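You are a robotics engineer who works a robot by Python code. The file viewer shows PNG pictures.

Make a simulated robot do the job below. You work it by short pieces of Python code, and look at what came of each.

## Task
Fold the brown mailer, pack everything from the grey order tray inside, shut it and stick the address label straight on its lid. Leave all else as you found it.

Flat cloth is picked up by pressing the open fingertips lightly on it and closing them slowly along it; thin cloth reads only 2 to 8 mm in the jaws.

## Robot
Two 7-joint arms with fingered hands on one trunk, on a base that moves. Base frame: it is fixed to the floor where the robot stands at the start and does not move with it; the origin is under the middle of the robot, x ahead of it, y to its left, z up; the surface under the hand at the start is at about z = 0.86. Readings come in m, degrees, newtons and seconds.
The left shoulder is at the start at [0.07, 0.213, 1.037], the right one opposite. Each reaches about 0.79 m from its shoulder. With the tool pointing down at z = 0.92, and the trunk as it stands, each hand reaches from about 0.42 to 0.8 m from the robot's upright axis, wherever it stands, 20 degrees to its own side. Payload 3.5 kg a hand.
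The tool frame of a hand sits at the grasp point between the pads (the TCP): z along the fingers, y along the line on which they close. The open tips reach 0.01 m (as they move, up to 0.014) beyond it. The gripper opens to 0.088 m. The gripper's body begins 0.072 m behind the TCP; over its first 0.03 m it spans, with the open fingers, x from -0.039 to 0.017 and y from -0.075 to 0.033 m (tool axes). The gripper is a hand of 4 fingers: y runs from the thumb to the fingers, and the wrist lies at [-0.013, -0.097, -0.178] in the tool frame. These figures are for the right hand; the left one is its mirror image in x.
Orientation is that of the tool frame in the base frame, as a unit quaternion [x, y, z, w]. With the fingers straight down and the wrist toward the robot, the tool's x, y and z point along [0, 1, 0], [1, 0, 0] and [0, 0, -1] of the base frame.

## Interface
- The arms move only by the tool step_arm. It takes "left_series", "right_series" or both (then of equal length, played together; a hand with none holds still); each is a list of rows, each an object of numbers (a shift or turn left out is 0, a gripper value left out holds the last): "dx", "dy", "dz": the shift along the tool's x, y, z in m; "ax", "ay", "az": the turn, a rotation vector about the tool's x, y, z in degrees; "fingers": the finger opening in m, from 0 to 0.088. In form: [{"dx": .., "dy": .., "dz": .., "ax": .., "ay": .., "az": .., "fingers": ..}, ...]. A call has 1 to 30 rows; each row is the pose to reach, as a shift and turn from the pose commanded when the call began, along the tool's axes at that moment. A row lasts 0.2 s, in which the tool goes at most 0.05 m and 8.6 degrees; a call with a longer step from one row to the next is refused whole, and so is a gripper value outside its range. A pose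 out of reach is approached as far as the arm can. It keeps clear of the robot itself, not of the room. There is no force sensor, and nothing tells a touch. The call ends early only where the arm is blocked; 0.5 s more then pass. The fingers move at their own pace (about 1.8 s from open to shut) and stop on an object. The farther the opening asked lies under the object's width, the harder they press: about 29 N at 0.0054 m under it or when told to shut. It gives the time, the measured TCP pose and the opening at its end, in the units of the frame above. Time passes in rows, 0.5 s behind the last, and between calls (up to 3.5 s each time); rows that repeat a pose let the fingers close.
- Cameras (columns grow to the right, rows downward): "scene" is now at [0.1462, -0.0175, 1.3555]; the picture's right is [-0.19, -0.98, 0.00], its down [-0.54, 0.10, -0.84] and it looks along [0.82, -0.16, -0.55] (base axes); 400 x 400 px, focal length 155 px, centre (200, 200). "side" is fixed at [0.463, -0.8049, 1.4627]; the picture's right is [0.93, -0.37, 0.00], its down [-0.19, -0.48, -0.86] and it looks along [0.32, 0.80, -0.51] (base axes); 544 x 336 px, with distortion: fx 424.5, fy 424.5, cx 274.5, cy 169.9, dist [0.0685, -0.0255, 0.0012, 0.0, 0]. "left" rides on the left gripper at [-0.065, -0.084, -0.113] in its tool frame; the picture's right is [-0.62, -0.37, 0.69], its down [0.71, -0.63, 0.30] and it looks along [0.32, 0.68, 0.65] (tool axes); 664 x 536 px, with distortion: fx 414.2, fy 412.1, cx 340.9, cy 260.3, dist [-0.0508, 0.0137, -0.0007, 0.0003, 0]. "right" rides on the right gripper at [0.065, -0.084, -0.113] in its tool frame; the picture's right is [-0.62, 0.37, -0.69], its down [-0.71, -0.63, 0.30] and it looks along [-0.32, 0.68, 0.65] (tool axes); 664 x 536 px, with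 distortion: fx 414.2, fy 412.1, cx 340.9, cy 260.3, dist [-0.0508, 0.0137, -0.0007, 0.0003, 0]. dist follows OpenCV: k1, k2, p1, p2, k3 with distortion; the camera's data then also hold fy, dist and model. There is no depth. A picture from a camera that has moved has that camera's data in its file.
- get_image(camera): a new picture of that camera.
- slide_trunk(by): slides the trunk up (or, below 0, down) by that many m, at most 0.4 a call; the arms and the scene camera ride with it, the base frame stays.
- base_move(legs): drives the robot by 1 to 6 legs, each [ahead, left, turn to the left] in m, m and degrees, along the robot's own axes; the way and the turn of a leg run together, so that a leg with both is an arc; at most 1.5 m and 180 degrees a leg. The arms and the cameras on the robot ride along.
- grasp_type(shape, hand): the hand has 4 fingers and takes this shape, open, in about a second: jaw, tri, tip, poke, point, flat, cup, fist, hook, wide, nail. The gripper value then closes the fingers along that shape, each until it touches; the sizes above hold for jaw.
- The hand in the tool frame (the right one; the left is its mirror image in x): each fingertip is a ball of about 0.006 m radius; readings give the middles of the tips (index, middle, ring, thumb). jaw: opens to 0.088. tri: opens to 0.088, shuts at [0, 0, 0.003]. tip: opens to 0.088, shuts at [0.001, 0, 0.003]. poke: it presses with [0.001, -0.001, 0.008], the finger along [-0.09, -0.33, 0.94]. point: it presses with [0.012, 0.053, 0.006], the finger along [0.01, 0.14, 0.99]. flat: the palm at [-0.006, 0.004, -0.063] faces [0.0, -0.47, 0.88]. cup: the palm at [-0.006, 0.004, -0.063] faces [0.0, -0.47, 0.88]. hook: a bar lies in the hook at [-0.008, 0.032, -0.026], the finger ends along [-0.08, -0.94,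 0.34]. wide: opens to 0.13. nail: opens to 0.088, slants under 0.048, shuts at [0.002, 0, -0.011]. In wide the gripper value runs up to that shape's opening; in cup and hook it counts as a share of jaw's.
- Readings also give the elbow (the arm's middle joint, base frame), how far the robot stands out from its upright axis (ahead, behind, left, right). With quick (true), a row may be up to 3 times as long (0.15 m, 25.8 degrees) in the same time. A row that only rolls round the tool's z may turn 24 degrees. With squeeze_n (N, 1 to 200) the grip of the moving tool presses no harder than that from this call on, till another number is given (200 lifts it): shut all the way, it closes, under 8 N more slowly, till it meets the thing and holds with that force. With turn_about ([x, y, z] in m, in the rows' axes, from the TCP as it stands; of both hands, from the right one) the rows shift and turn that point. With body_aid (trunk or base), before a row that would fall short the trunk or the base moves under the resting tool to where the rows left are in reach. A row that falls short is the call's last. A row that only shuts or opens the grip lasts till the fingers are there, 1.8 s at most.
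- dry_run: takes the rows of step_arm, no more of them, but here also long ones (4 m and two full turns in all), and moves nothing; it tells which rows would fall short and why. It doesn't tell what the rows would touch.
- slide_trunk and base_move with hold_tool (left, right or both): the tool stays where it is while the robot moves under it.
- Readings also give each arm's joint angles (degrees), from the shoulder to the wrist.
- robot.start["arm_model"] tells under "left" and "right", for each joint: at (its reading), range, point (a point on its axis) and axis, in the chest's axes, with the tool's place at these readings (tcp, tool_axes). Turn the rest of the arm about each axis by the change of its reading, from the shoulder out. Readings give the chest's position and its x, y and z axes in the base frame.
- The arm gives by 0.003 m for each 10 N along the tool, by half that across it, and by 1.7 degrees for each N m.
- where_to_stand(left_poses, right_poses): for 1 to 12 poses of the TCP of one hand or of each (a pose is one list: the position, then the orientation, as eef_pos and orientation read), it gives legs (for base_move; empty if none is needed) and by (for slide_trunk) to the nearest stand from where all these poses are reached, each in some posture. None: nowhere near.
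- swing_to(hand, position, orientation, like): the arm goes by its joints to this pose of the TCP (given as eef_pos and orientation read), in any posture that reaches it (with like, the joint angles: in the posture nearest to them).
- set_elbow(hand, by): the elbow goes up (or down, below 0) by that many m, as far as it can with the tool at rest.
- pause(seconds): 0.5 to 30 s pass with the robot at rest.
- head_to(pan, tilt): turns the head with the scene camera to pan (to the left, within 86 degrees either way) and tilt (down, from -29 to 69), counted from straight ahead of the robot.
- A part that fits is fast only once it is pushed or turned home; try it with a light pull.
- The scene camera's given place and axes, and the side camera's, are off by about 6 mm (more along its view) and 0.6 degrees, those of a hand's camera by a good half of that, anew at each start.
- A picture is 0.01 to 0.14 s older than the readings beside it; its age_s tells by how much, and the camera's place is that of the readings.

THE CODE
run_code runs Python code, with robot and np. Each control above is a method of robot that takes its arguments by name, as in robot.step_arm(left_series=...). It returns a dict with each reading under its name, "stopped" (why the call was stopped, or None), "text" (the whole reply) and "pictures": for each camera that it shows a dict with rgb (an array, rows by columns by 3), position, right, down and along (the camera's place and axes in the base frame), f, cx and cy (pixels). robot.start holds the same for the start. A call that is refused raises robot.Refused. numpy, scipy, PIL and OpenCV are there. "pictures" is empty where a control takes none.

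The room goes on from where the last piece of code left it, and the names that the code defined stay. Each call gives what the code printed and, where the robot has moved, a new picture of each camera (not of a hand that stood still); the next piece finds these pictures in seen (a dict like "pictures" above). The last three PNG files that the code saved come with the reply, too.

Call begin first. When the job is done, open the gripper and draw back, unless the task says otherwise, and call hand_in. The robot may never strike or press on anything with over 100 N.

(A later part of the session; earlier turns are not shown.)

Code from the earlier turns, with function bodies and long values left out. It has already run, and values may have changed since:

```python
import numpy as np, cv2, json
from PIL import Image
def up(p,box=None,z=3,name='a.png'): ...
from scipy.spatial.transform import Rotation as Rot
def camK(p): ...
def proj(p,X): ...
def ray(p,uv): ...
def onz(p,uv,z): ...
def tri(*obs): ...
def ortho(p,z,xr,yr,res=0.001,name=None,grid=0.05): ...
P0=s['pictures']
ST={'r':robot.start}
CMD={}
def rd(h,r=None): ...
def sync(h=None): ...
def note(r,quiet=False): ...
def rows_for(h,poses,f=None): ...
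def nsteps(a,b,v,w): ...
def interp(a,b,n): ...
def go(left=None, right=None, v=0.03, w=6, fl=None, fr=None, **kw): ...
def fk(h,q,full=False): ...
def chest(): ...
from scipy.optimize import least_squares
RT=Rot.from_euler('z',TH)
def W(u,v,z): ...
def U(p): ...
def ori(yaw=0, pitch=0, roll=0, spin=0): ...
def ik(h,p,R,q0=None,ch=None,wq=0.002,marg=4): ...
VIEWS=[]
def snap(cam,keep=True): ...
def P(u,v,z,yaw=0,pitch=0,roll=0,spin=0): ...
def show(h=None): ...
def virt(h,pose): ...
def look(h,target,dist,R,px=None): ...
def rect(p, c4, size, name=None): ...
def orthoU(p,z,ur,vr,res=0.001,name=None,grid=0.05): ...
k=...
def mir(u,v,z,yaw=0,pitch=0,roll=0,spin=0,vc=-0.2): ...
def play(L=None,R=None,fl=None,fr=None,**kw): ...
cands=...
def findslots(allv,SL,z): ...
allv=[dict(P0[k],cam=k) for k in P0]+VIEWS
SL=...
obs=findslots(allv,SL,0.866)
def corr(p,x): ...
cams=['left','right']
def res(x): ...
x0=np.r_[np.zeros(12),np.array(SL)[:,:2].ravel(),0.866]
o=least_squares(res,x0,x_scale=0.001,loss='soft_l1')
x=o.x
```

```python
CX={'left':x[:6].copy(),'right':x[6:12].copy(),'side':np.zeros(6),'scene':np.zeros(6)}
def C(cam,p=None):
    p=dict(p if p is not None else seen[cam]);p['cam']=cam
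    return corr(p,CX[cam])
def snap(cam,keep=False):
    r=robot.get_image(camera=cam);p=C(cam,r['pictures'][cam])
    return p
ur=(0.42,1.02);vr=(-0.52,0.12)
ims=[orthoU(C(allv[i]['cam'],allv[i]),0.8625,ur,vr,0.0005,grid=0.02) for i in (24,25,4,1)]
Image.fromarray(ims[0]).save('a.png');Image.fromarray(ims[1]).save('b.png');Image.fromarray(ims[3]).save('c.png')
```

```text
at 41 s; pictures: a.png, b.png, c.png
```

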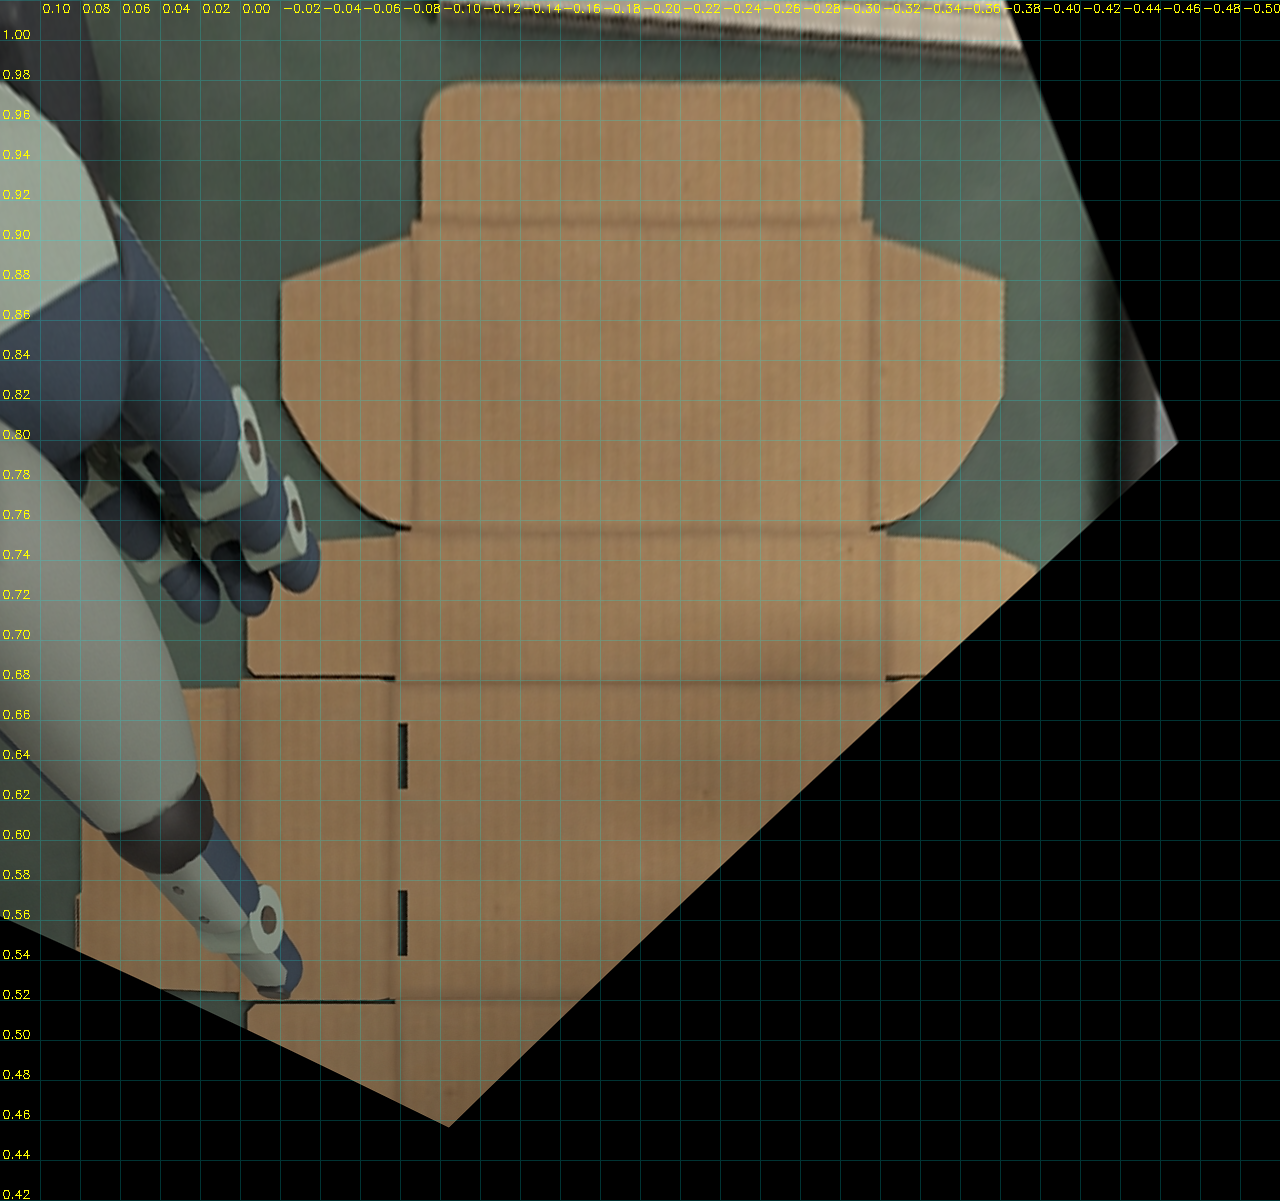

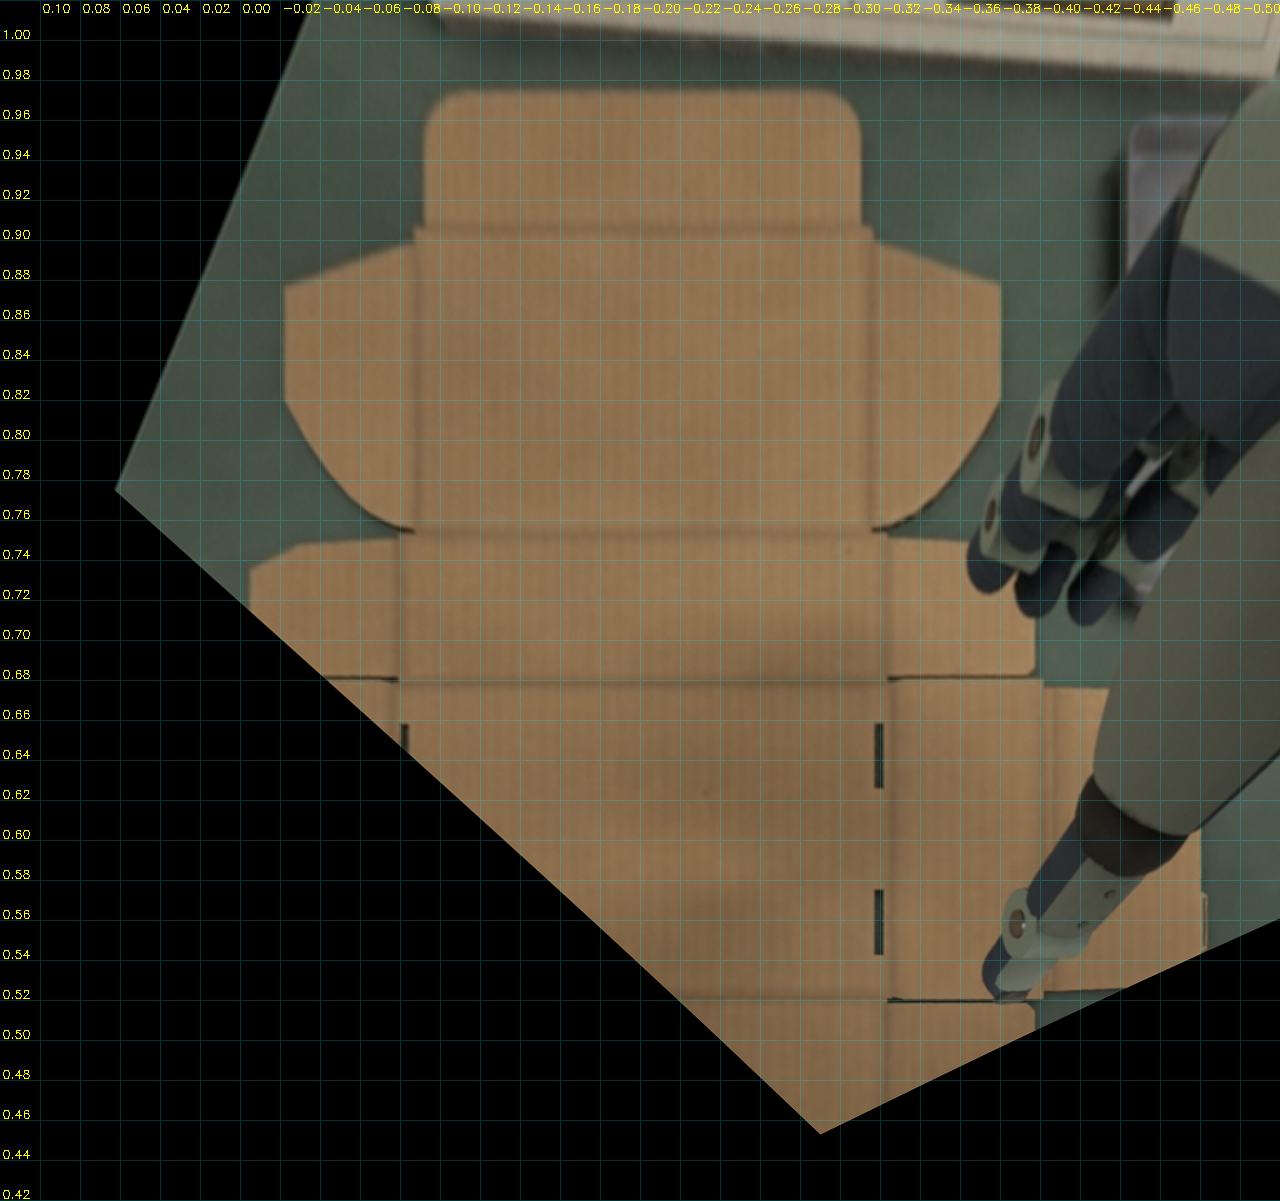

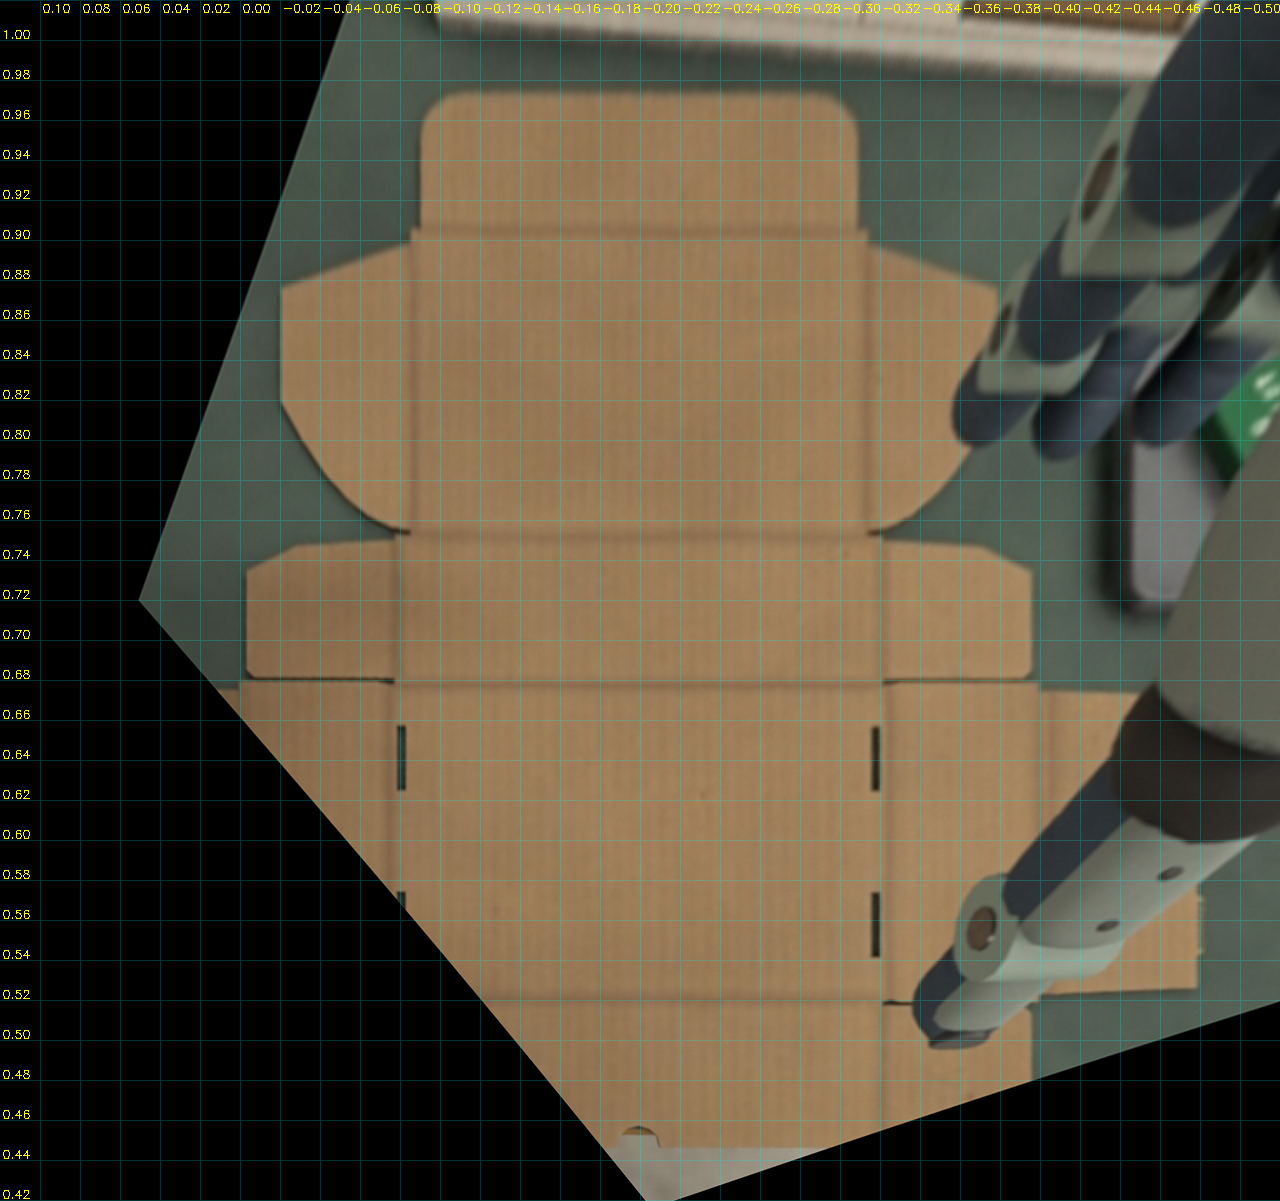

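```python
pr=P(0.62,-0.36,1.02,0,0)
for yaw,pit,roll in((-90,20,0),(-80,20,0),(-80,30,0),(-70,25,0),(-70,20,-20)):
    pl=look('left',pr[0]+RT.apply([-0.02,0,0.04]),0.3,ori(yaw,pit,roll),(450,130));q=virt('left',pl)
    print(yaw,pit,U(pl[0]),U(q['position']),ik('left',*pl))
```

```text
-90 20 [ 0.6845 -0.2001  1.1009] [ 0.6184 -0.0847  1.1778] (array([ 96.47  ,   8.5109,  50.1537,  27.2439, -21.0709, -72.1736, -70.2694]), np.float64(0.0002800770270873071), np.float64(0.0925856694745848), array([0.4112, 0.0096, 1.2514]))
-80 20 [ 0.6554 -0.1879  1.1009] [ 0.5703 -0.0857  1.1778] (array([112.5907,   8.4692,   8.8934,  52.286 , -59.547 , -34.5806, -38.0539]), np.float64(7.521594924227013e-05), np.float64(0.03150353412547107), array([0.397 , 0.0269, 1.3225]))
-80 30 [ 0.6546 -0.1833  1.0726] [ 0.5675 -0.0697  1.1282] (array([104.2493,  12.1425,  10.5477,  49.3883, -66.4425, -28.3293, -41.0637]), np.float64(8.445742477834441e-05), np.float64(0.03556522729377244), array([0.4036, 0.0448, 1.2802]))
-70 25 [ 0.6237 -0.1781  1.0868] [ 0.52   -0.0863  1.1533] (array([123.4899,   5.88  ,  -3.405 ,  80.0516, -60.4369, -10.2127, -46.1992]), np.float64(1.713005767262655e-05), np.float64(0.009977490846156973), array([0.3765, 0.0199, 1.3743]))
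-70 20 [ 0.6331 -0.1778  1.0696] [ 0.5599 -0.0816  1.1644] (array([108.759 ,  13.1395,  13.1751,  56.2428, -57.0493, -36.323 , -24.9108]), np.float64(7.239182161848041e-05), np.float64(0.03079392546897179), array([0.3985, 0.0486, 1.3027]))
at 41 s; pictures: none, as the robot has not moved
```

```python
pr=P(0.62,-0.34,0.99,0,0,42)
pl=look('left',pr[0]+pr[1].apply([0,0,-0.04]),0.29,ori(-85,0,0),(450,130));print(U(pl[0]),ik('left',*pl),ik('right',*pr))
go(left=pl,right=pr);show()
def toolview(p,h,x=0.0,yr=(-0.11,0.11),zr=(-0.16,0.03),res=0.0005,label=''):
    tp,tR=rd(h)
    ys=np.arange(yr[0],yr[1],res);zs=np.arange(zr[0],zr[1],res)
    X=np.stack([np.full((len(zs),len(ys)),x),np.repeat(ys[None],len(zs),0),np.repeat(zs[:,None],len(ys),1)],-1)
    X=X@tR.as_matrix().T+tp
    uv=(proj(p,X)-0.5).astype(np.float32);im=cv2.remap(p['rgb'],uv[...,0],uv[...,1],cv2.INTER_CUBIC)
    im=np.clip(im*1.35,0,255).astype(np.uint8);o=im.copy()
    for y in np.arange(-0.1,0.101,0.02):
        c=int(round((y-yr[0])/res));cv2.line(o,(c,0),(c,im.shape[0]),(0,255,255),1)
        for q in(im,o):cv2.putText(q,'%d'%round(y*1000),(c+2,10),0,0.35,(255,255,0),1)
    for z in np.arange(-0.14,0.03,0.02):
        r=int(round((z-zr[0])/res));cv2.line(o,(0,r),(im.shape[1],r),(0,255,255),1)
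        for q in(im,o):cv2.putText(q,'%d'%round(z*1000),(0,r-2),0,0.35,(255,255,0),1)
    im=cv2.addWeighted(im,0.7,o,0.3,0)
    for t in ST['r'][h+'_fingertips']:
        cv2.circle(im,(int((t[1]-yr[0])/res),int((t[2]-zr[0])/res)),2,(255,0,0),-1)
    cv2.putText(im,label,(30,35),0,0.6,(255,0,0),2)
    return im
def grip(h,w,n=1,**kw):
    a={h+'_series':[{'fingers':float(w)}]*n};return note(robot.step_arm(**a,**kw))
def shape(h,s): return note(robot.grasp_type(shape=s,hand=h))
SH={}
def rec(s,w=None):
    p=snap('left');SH[(s,w)]=(toolview(p,'right',0.003,label='%s %s'%(s,w)),ST['r']['right_fingertips'],p);print(s,w,ST['r']['right_gripper_width'],ST['r']['right_fingertips'])
rec('jaw',0.088)
for w in(0.04,0.0): grip('right',w);rec('jaw',w)
shape('right','nail');rec('nail','open')
for w in(0.04,0.015): grip('right',w);rec('nail',w)
k=list(SH);Image.fromarray(np.vstack([np.hstack([SH[a][0] for a in k[:3]]),np.hstack([SH[a][0] for a in k[3:6]])])).save('a.png')
```

```text
[ 0.6923 -0.231   1.106 ] (array([108.4448,   0.    ,  39.4668,  35.6588,   0.9891, -63.6071, -75.5744]), np.float64(0.008703484492176219), np.float64(2.693423867328547), array([ 0.4028, -0.0305,  1.3087])) (array([ 94.7615,  49.5231,  64.1402,  98.5174,  14.1353,   5.4053, -29.9859]), np.float64(1.3187682627725123e-05), np.float64(0.005342108269467221), array([ 0.3266, -0.6452,  1.2415]))
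TEXT: ['left hand out of reach, approached as far as the arm can: row 15 (row 15: the arm is stretched; short by 0.006 m and 2.0 degrees)']
Traceback (most recent call last):
  File "code19", line 4, in <module>
    go(left=pl,right=pr);show()
    ~~^^^^^^^^^^^^^^^^^^
  File "code4", line 43, in go
    return play(L or None,Rr or None,fl,fr,**kw)
  File "code15", line 19, in play
    raise RuntimeError('move cut short')
RuntimeError: move cut short
at 45 s; pictures: scene, right, left, side
```

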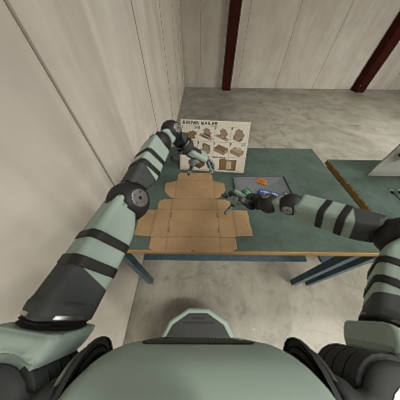

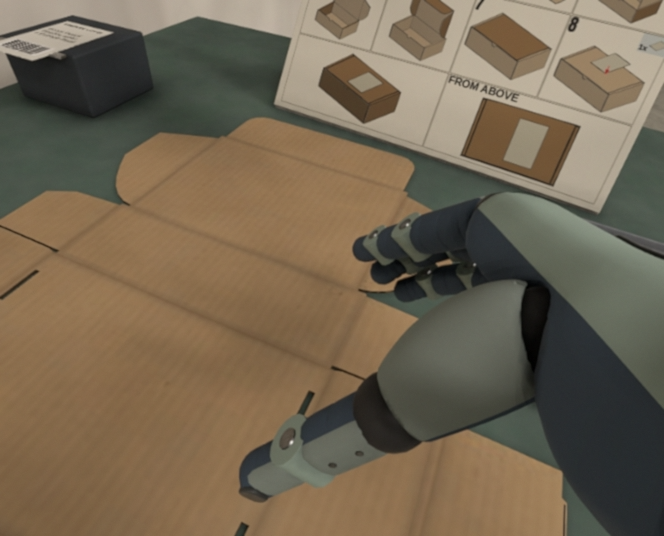

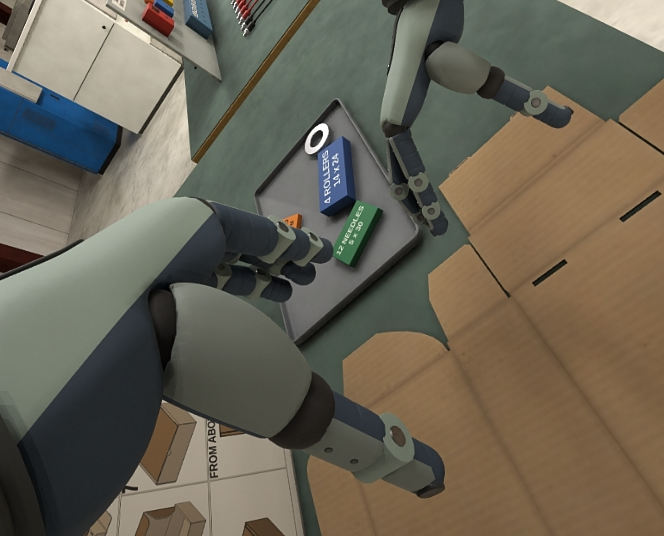

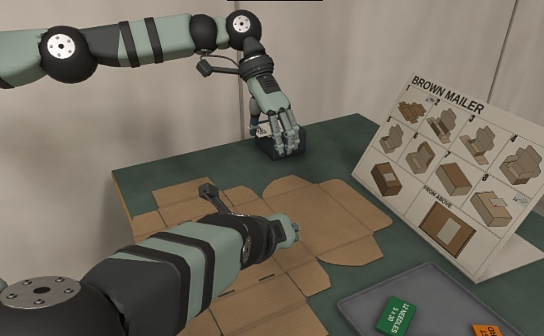

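```python
go(right=P(0.64,-0.315,0.97,0,0,42));show()
def toolview(p,h,x=0.0,yr=(-0.11,0.11),zr=(-0.16,0.03),res=0.0005,label=''):
    tp,tR=rd(h)
    ys=np.arange(yr[0],yr[1],res);zs=np.arange(zr[0],zr[1],res)
    X=np.stack([np.full((len(zs),len(ys)),x),np.repeat(ys[None],len(zs),0),np.repeat(zs[:,None],len(ys),1)],-1)
    X=X@tR.as_matrix().T+tp
    uv=(proj(p,X)-0.5).astype(np.float32);im=cv2.remap(p['rgb'],uv[...,0],uv[...,1],cv2.INTER_CUBIC)
    im=np.clip(im*1.35,0,255).astype(np.uint8);o=im.copy()
    for y in np.arange(-0.1,0.101,0.02):
        c=int(round((y-yr[0])/res));cv2.line(o,(c,0),(c,im.shape[0]),(0,255,255),1)
        for q in(im,o):cv2.putText(q,'%d'%round(y*1000),(c+2,10),0,0.35,(255,255,0),1)
    for z in np.arange(-0.14,0.03,0.02):
        r=int(round((z-zr[0])/res));cv2.line(o,(0,r),(im.shape[1],r),(0,255,255),1)
        for q in(im,o):cv2.putText(q,'%d'%round(z*1000),(0,r-2),0,0.35,(255,255,0),1)
    im=cv2.addWeighted(im,0.7,o,0.3,0)
    for t in ST['r'][h+'_fingertips']:
        cv2.circle(im,(int((t[1]-yr[0])/res),int((t[2]-zr[0])/res)),2,(255,0,0),-1)
    cv2.putText(im,label,(30,35),0,0.6,(255,0,0),2)
    return im
def grip(h,w,n=1,**kw):
    a={h+'_series':[{'fingers':float(w)}]*n};return note(robot.step_arm(**a,**kw))
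def shape(h,s): return note(robot.grasp_type(shape=s,hand=h))
SH={}
def rec(s,w=None):
    p=snap('left');SH[(s,w)]=(toolview(p,'right',0.003,label='%s %s'%(s,w)),ST['r']['right_fingertips'],p);print(s,w,ST['r']['right_gripper_width'],ST['r']['right_fingertips'])
rec('jaw',0.088)
for w in(0.04,0.0): grip('right',w);rec('jaw',w)
shape('right','nail');rec('nail','open')
for w in(0.04,0.015): grip('right',w);rec('nail',w)
def sheet(k,name):
    t=[SH[a][0] for a in k]
    while len(t)%3: t.append(t[0]*0)
    Image.fromarray(np.vstack([np.hstack(t[i:i+3]) for i in range(0,len(t),3)])).save(name)
sheet(list(SH),'a.png');n0=len(SH)
for s_ in('poke','point','flat','hook','wide','tip'):
    shape('right',s_);rec(s_,'open')
sheet(list(SH)[n0:],'b.png')
```

```text
left uvz [ 0.6943 -0.2301  1.1038] err mm [0.2 0.1 0.3] ang [0. 0. 0.] w 0.0876 jaw q [ 98  -7  35  12 -11 -77 -63] elb [ 0.4  -0.06  1.26]
right uvz [ 0.639  -0.315   0.9716] err mm [-1.   0.   1.6] ang [-0.  -0.2 -0.1] w 0.0878 jaw q [ 91  43  65  93  12   7 -30] elb [ 0.35 -0.62  1.23]
jaw 0.088 0.0878 [[0.0052, 0.0484, 0.0018], [-0.0092, 0.0508, 0.0025], [-0.0237, 0.0502, -0.0007], [0.0001, -0.0496, 0.0011]]
jaw 0.04 0.0386 [[0.0048, 0.0261, 0.0036], [-0.0086, 0.0266, 0.0024], [-0.0226, 0.0267, 0.0004], [-0.0006, -0.0256, 0.0034]]
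jaw 0.0 0.0 [[0.0026, 0.003, 0.0042], [-0.0103, 0.0011, 0.0026], [-0.023, 0.0027, 0.0012], [-0.0017, 0.0002, 0.0007]]
nail open 0.0757 [[0.0014, 0.0489, 0.0016], [-0.0068, -0.0042, -0.0373], [-0.0214, -0.0074, -0.0455], [-0.0003, -0.0421, 0.0032]]
nail 0.04 0.0404 [[0.0006, 0.0261, -0.0112], [-0.0073, -0.0027, -0.0394], [-0.0211, -0.0066, -0.0457], [0.0005, -0.0252, -0.0107]]
nail 0.015 0.0152 [[0.0025, 0.0121, -0.0112], [-0.0068, -0.0029, -0.0398], [-0.0211, -0.0053, -0.0469], [0.002, -0.0127, -0.0118]]
poke open 0.0001 [[0.0024, 0.0044, 0.0042], [-0.0082, -0.0028, -0.0348], [-0.0203, -0.0062, -0.0416], [0.01, 0.0019, -0.0318]]
point open 0.0001 [[0.0115, 0.054, 0.0003], [-0.0085, -0.0072, -0.0429], [-0.0211, -0.0083, -0.0481], [0.0159, 0.029, -0.0225]]
flat open 0.0001 [[0.0102, 0.0795, -0.0184], [-0.0094, 0.0815, -0.0093], [-0.0275, 0.073, -0.0119], [0.0365, 0.0471, -0.0389]]
hook open 0.04 [[0.0068, 0.0294, -0.0133], [-0.0091, 0.032, -0.0078], [-0.0237, 0.0304, -0.0107], [0.0412, 0.0418, -0.0366]]
wide open 0.1086 [[0.0048, 0.0678, -0.012], [-0.0092, 0.0687, -0.0101], [-0.023, 0.0678, -0.0125], [0.0063, -0.0663, -0.0087]]
tip open 0.0812 [[-0.0004, 0.05, 0.001], [-0.0073, -0.0024, -0.0357], [-0.0208, -0.005, -0.0408], [0.0024, -0.0509, 0.0007]]
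at 61 s; pictures: scene, right, side, a.png, b.png
```

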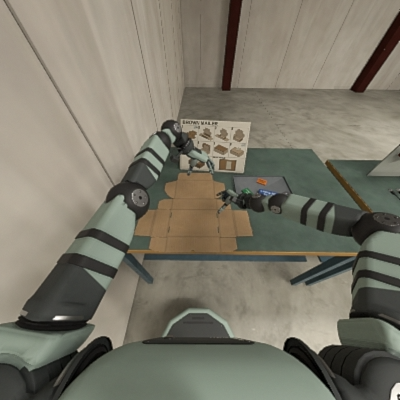

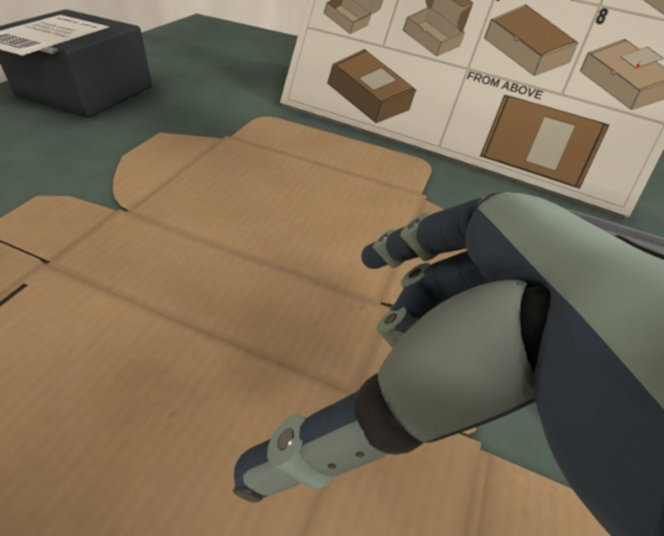

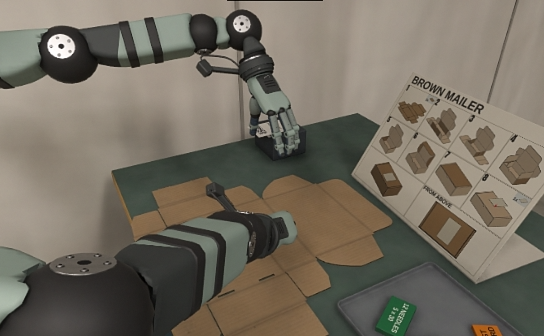

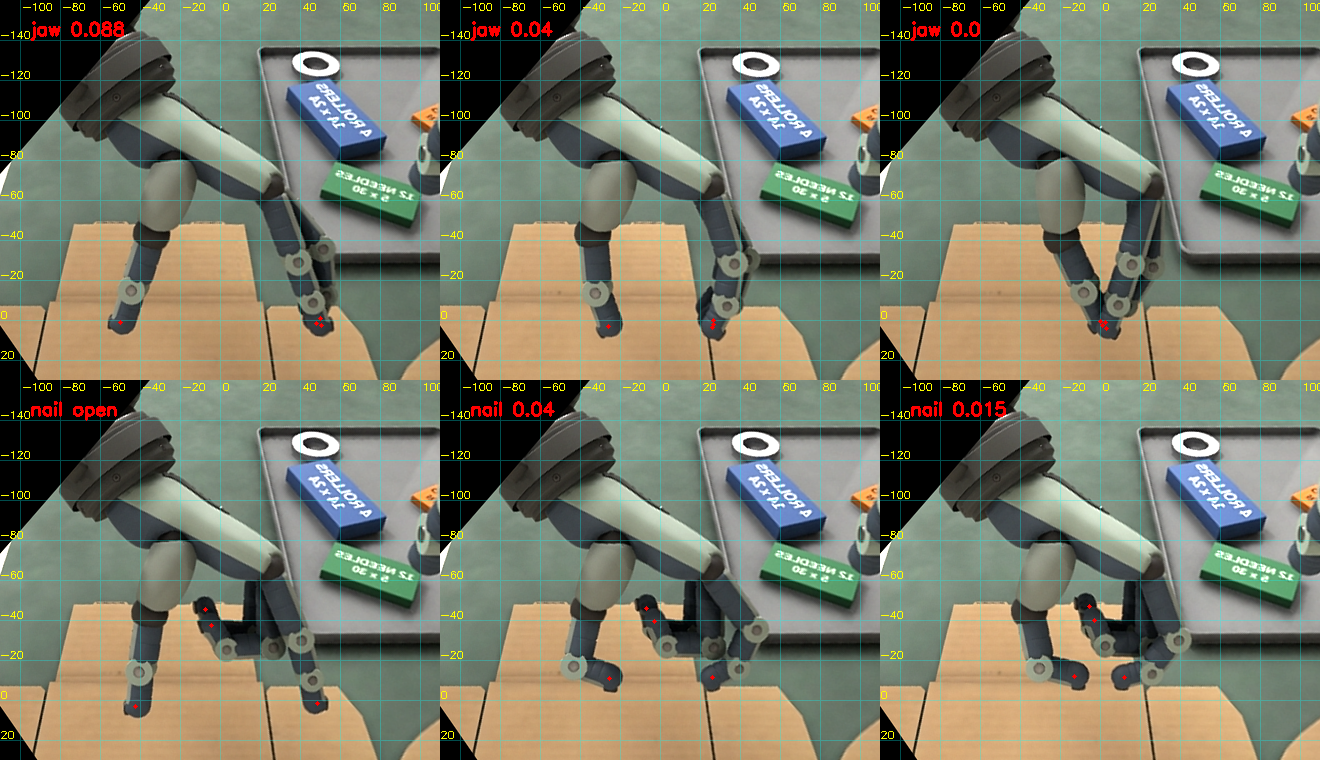

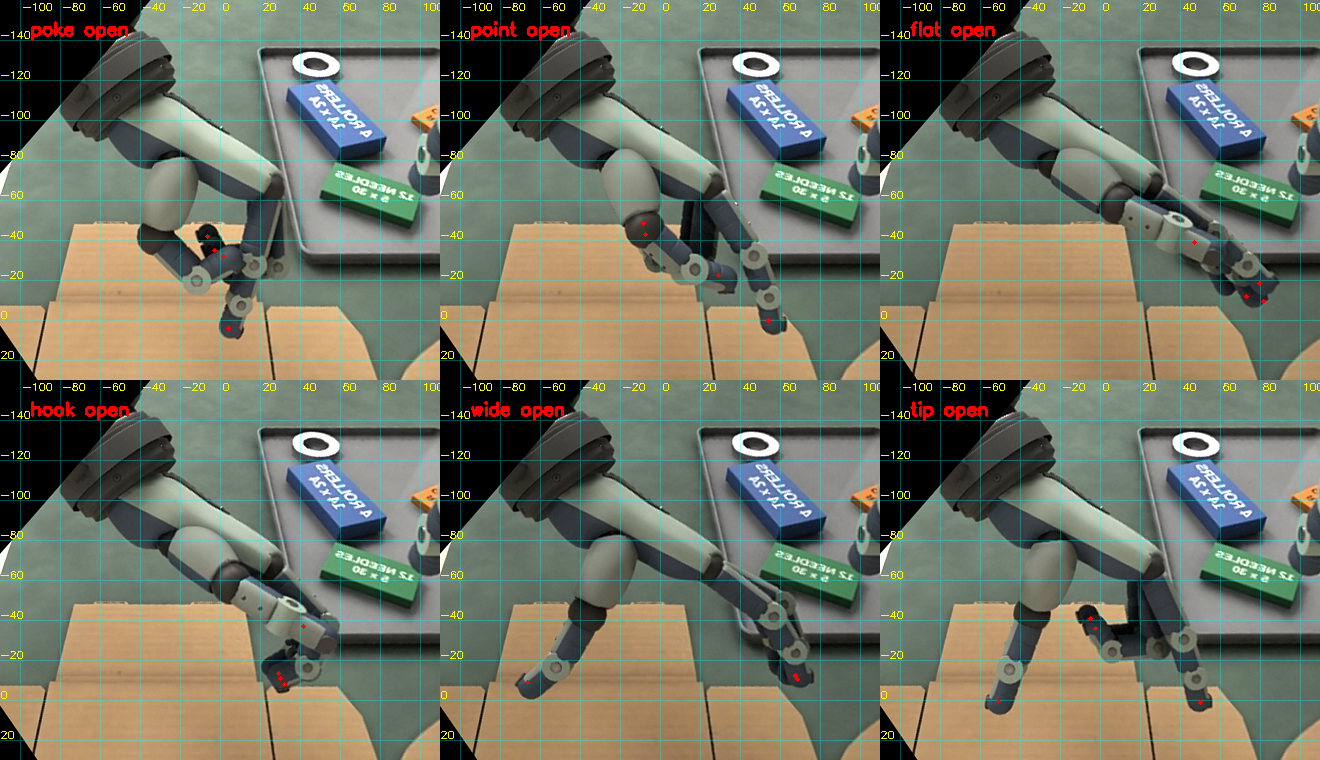

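```python
up(SH[('nail',0.04)][2],(330,60,620,300),5,'a.png')
def PT(t,u,v,z,yaw=0,pitch=0,roll=0,spin=0):
    R=ori(yaw,pitch,roll,spin);return (W(u,v,z)-R.apply(t),R)
def tips(h):
    p,R=rd(h);return np.array([U(p+R.apply(t)) for t in ST['r'][h+'_fingertips']])
def rel(h,du=0,dv=0,dz=0):
    p,R=CMD[h];return (p+W(du,dv,dz),R)
shape('right','point')
go(left=P(0.62,-0.13,1.02,-75,0),right=P(0.55,-0.42,1.02,0,10))
go(left=P(0.605,-0.14,0.89,-75,0));sync('left');
for z in (0.88,0.876,0.874,0.872,0.870,0.868):
    go(left=P(0.605,-0.14,z,-75,0));print(z,U(rd('left')[0]),tips('left')[:,2])
show()
```

```text
0.88 [ 0.6049 -0.1398  0.8793] [0.8762 0.8759 0.8796 0.8778]
0.876 [ 0.6056 -0.1417  0.8763] [0.8733 0.873  0.8766 0.8747]
0.874 [ 0.6063 -0.1416  0.8757] [0.8726 0.8723 0.876  0.8742]
0.872 [ 0.6059 -0.1405  0.8734] [0.8703 0.87   0.8737 0.8719]
0.87 [ 0.606  -0.1399  0.8724] [0.8694 0.8691 0.8729 0.8708]
0.868 [ 0.6063 -0.1402  0.872 ] [0.8693 0.869  0.8727 0.8701]
left uvz [ 0.6063 -0.1402  0.872 ] err mm [ 1.3 -0.2  4. ] ang [-0.4 -0.1 -0.2] w 0.0872 jaw q [101   2  -1  67 -40 -19 -58] elb [ 0.41 -0.    1.27]
right uvz [ 0.5488 -0.4199  1.0195] err mm [-1.2  0.1 -0.5] ang [ 0.4 -0.1 -0.1] w 0.0 point q [118  48  57 126  56  38 -19] elb [ 0.31 -0.64  1.32]
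at 70 s; pictures: scene, right, left, side, a.png
```

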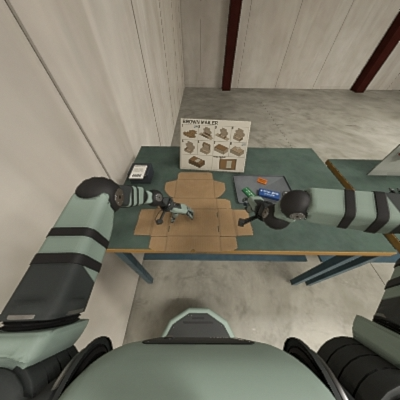

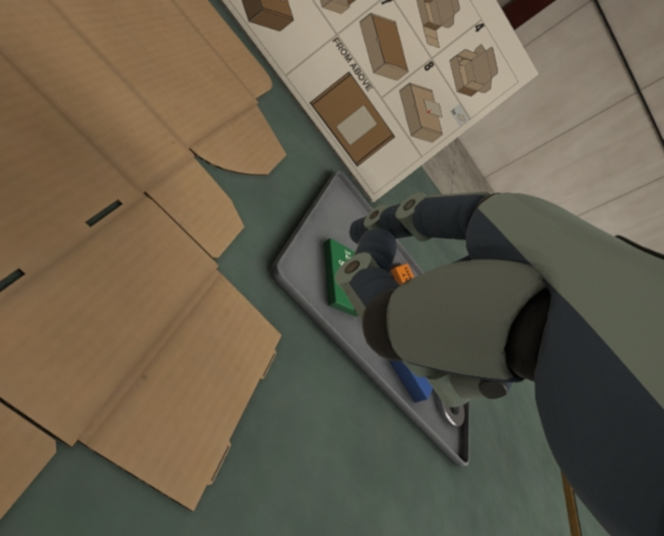

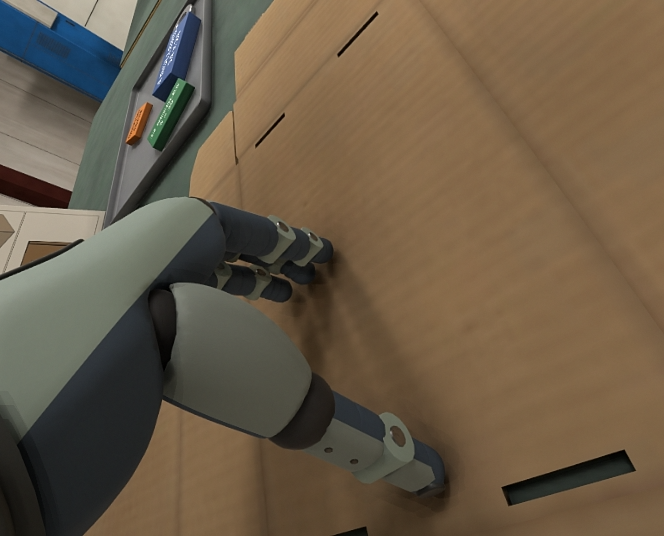

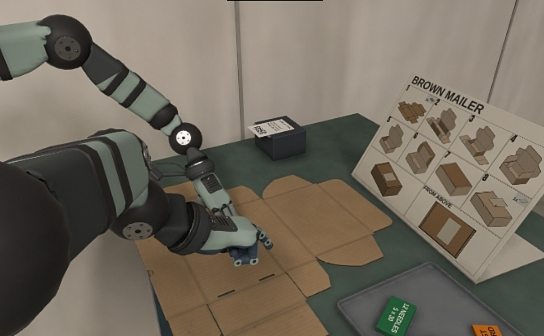

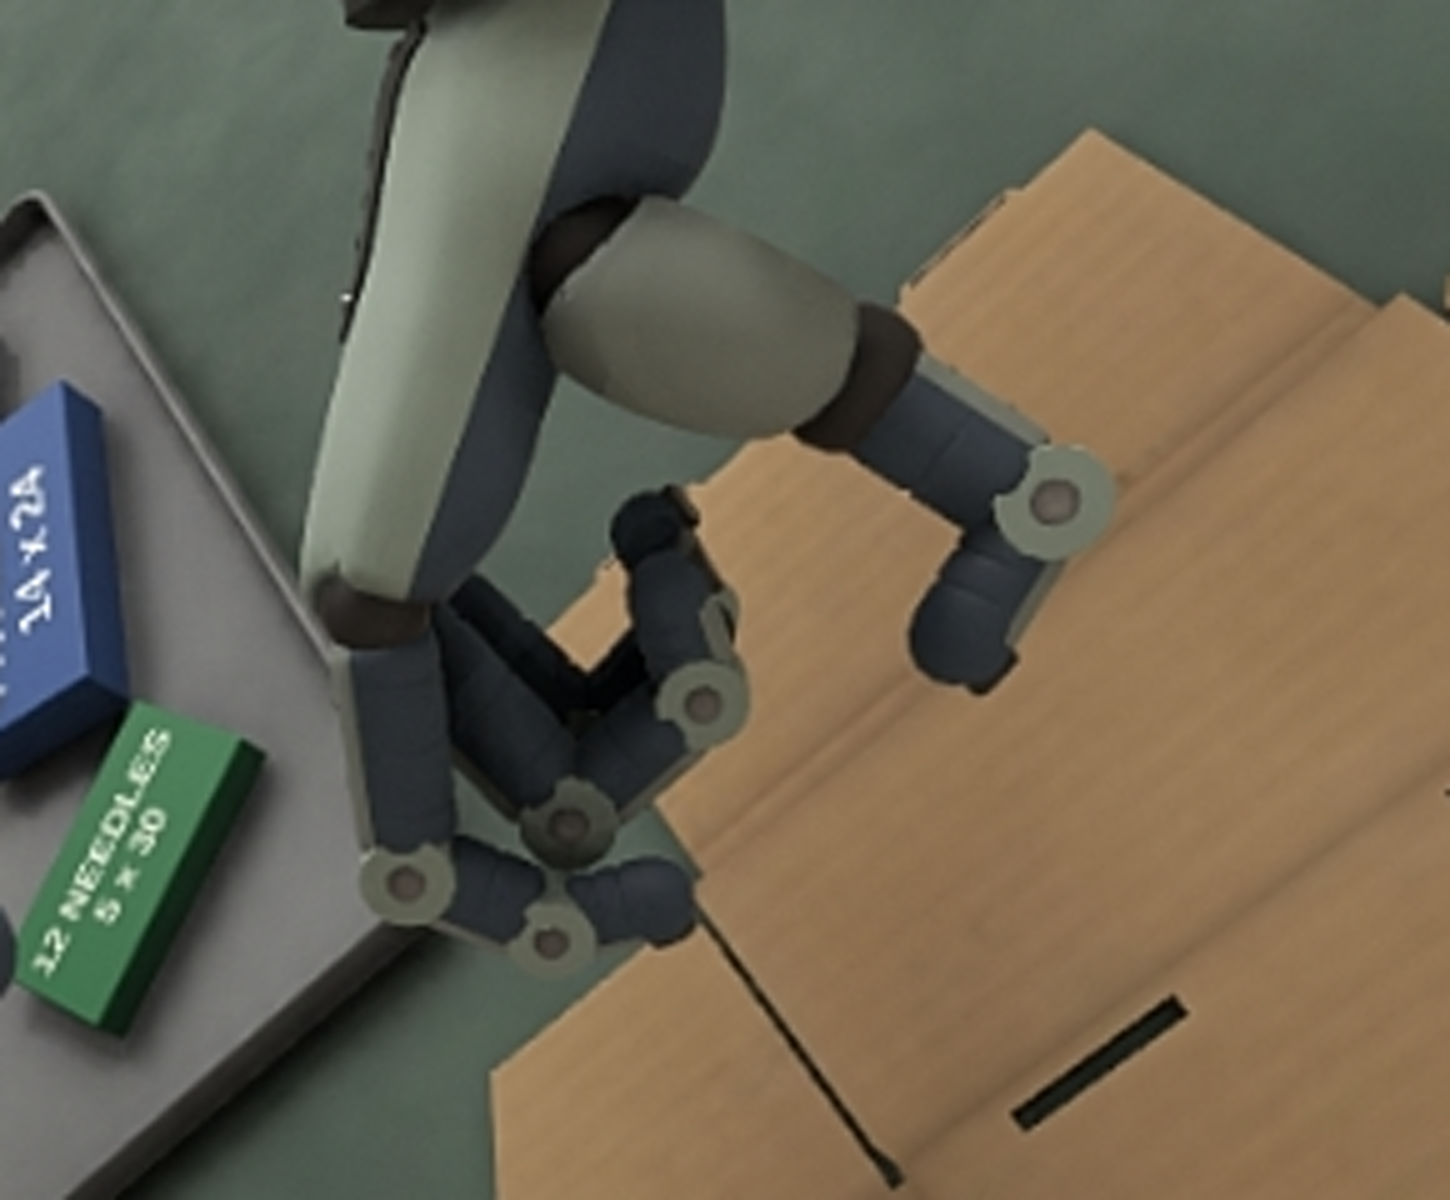

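```python
go(left=P(0.605,-0.14,0.870,-75,0))
go(left=P(0.585,-0.14,0.870,-75,0),v=0.005);show('left')
TP=np.array([0.0115,0.054,0.0003])
for a in [(0.41,-0.26,0.92,10,45),(0.425,-0.26,0.845,10,55),(0.47,-0.26,0.91,10,40),(0.53,-0.26,0.915,10,20)]:
    print(a,ik('right',*PT(TP,*a)))
orthoU(snap('left'),0.863,(0.40,0.76),(-0.45,0.0),0.0005,'a.png',0.02);
```

```text
left uvz [ 0.5862 -0.1418  0.873 ] err mm [ 1.2 -1.8  3. ] ang [-0.1 -0.2  0.1] w 0.0878 jaw q [105   0  -2  75 -39 -14 -60] elb [ 0.41 -0.01  1.28]
(0.41, -0.26, 0.92, 10, 45) (array([ 85.5098,   0.    ,  27.0811, 129.6769,  13.734 , 111.    , -17.1095]), np.float64(0.023719907821483595), np.float64(11.649038288074275), array([ 0.4072, -0.4253,  1.1839]))
(0.425, -0.26, 0.845, 10, 55) (array([ 67.7317,   0.    ,  30.7898, 104.5674,  37.7903, 111.    ,   2.2906]), np.float64(0.027754117879316136), np.float64(15.576399181566368), array([ 0.3787, -0.4236,  1.0979]))
(0.47, -0.26, 0.91, 10, 40) (array([ 84.7705,   0.    ,  26.6134, 122.8563,  14.1752, 111.    , -15.6104]), np.float64(0.002071748831741877), np.float64(1.00005636183424), array([ 0.4066, -0.4255,  1.1801]))
(0.53, -0.26, 0.915, 10, 20) (array([ 83.2755,  24.6408,  61.9436, 123.911 ,  50.8469,  78.434 , -17.8515]), np.float64(3.944332251779561e-05), np.float64(0.022040298089928297), array([ 0.3903, -0.5383,  1.1865]))
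at 72 s; pictures: scene, left, side, a.png
```

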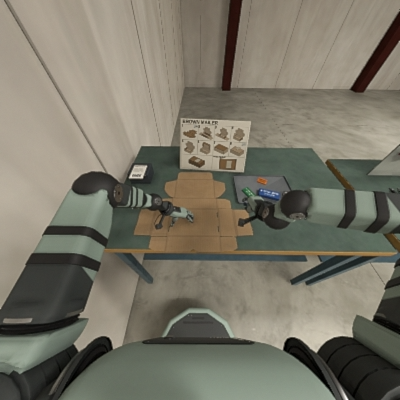

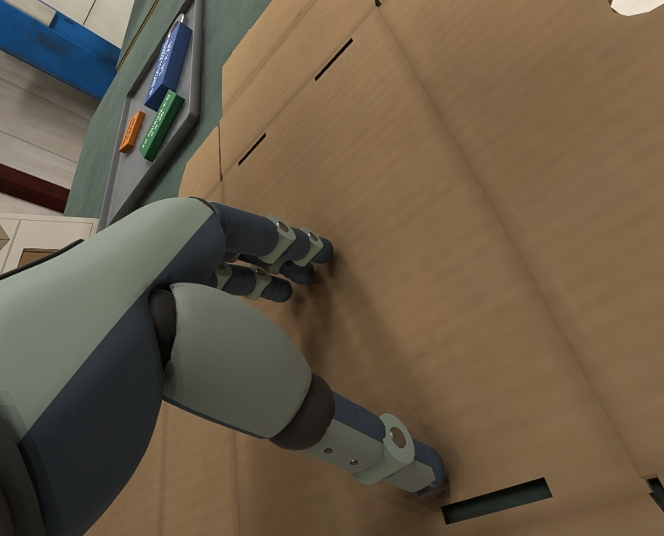

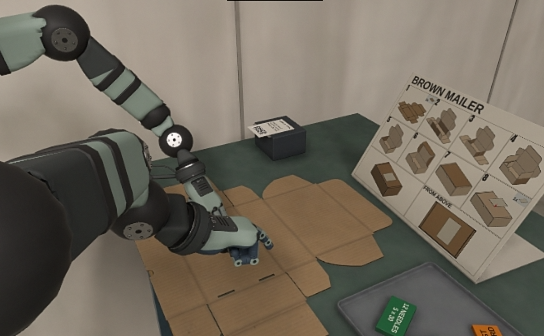

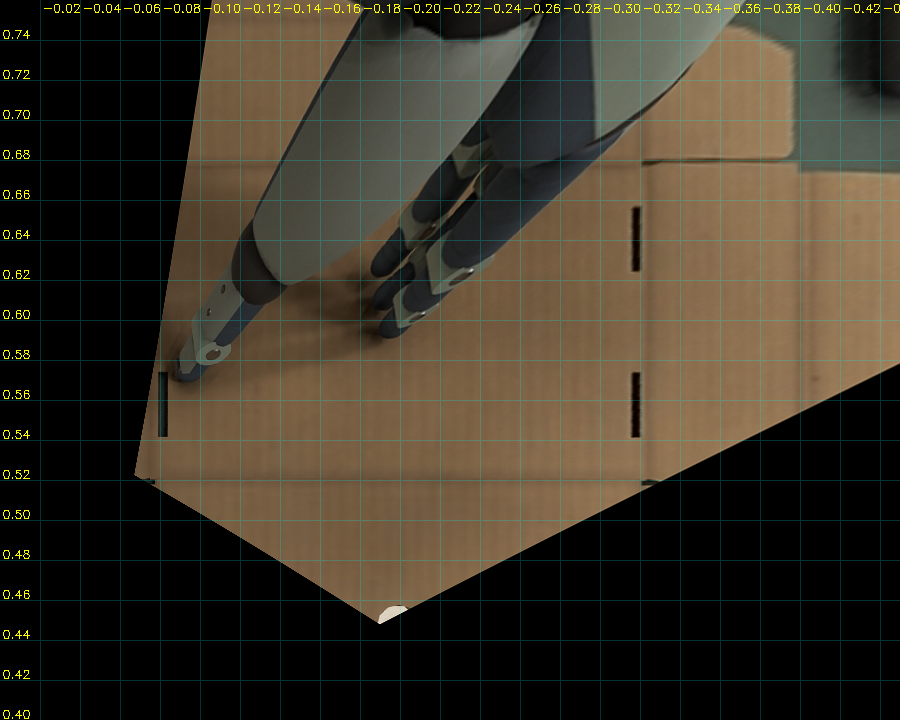

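```python
for yaw,pit in((25,35),(35,35),(45,35),(35,25),(45,45)):
    print(yaw,pit,[ (np.round(o[0]).astype(int).tolist(),round(o[1],3)) for o in [ik('right',*PT(TP,0.44,-0.27,z,yaw,pit)) for z in(0.845,0.93)]])
def dry(h,poses):
    r=robot.dry_run(**{h+'_series':rows_for(h,poses)});print(r['text'])
dry('right',[PT(TP,0.42,-0.29,0.93,35,35),PT(TP,0.42,-0.28,0.845,35,35),PT(TP,0.447,-0.27,0.845,35,35),PT(TP,0.46,-0.27,0.9,35,35),PT(TP,0.54,-0.27,0.92,35,20)])
```

```text
25 35 [([74, 0, 25, 114, 63, 111, 27], np.float64(0.002)), ([91, 1, 24, 134, 45, 111, 11], np.float64(0.0))]
35 35 [([44, 46, 53, 112, -63, 19, -139], np.float64(0.0)), ([49, 55, 57, 132, -58, 26, -147], np.float64(0.0))]
45 35 [([52, 49, 49, 110, -52, 10, -131], np.float64(0.0)), ([62, 60, 51, 128, -43, 17, -135], np.float64(0.0))]
35 25 [([53, 48, 49, 120, -53, 32, -135], np.float64(0.0)), ([59, 57, 56, 138, -45, 41, -139], np.float64(0.0))]
45 45 [([43, 45, 52, 99, -62, -1, -130], np.float64(0.0)), ([53, 56, 53, 120, -54, 5, -137], np.float64(0.0))]
every row is in reach
right fingertips at the last pose, as now bent (base frame): [[0.566, -0.208, 0.92], [0.525, -0.271, 0.945], [0.531, -0.283, 0.949], [0.539, -0.228, 0.932]]
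at 72 s; pictures: scene, side
```

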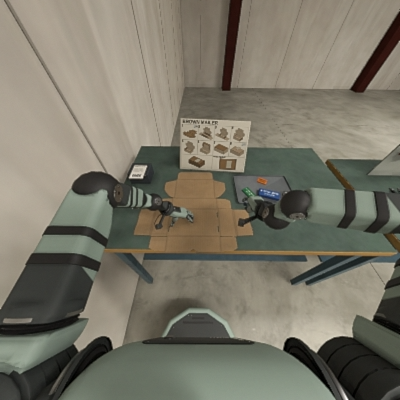

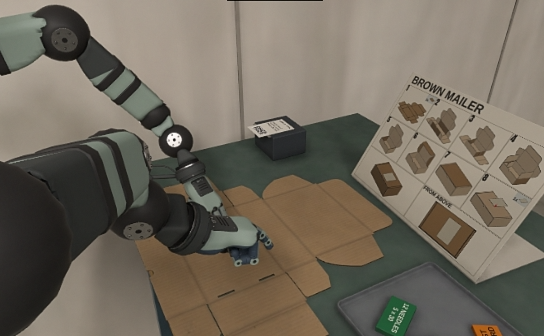

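```python
go(right=[PT(TP,0.47,-0.36,0.97,45,30),PT(TP,0.425,-0.28,0.91,40,35),PT(TP,0.425,-0.27,0.85,40,35)]);show();print(tips('right'))
pr_=snap('right');orthoU(pr_,0.862,(0.40,0.56),(-0.35,-0.1),0.00025,'a.png',0.01);
```

```text
left uvz [ 0.5857 -0.1417  0.8731] err mm [ 0.7 -1.7  3.1] ang [-0.2 -0.2 -0. ] w 0.0875 jaw q [104   0  -2  75 -40 -14 -61] elb [ 0.41 -0.01  1.28]
right uvz [ 0.3973 -0.306   0.8182] err mm [-1.1  1.3 -1.1] ang [ 0.3  0.1 -0. ] w 0.0 point q [  49   46   45  113  -63   15 -137] elb [ 0.26 -0.64  1.08]
[[ 0.4228 -0.2696  0.849 ]
 [ 0.3782 -0.3331  0.8539]
 [ 0.3827 -0.3459  0.8569]
 [ 0.3937 -0.2898  0.8519]]
at 76 s; pictures: scene, right, side, a.png
```

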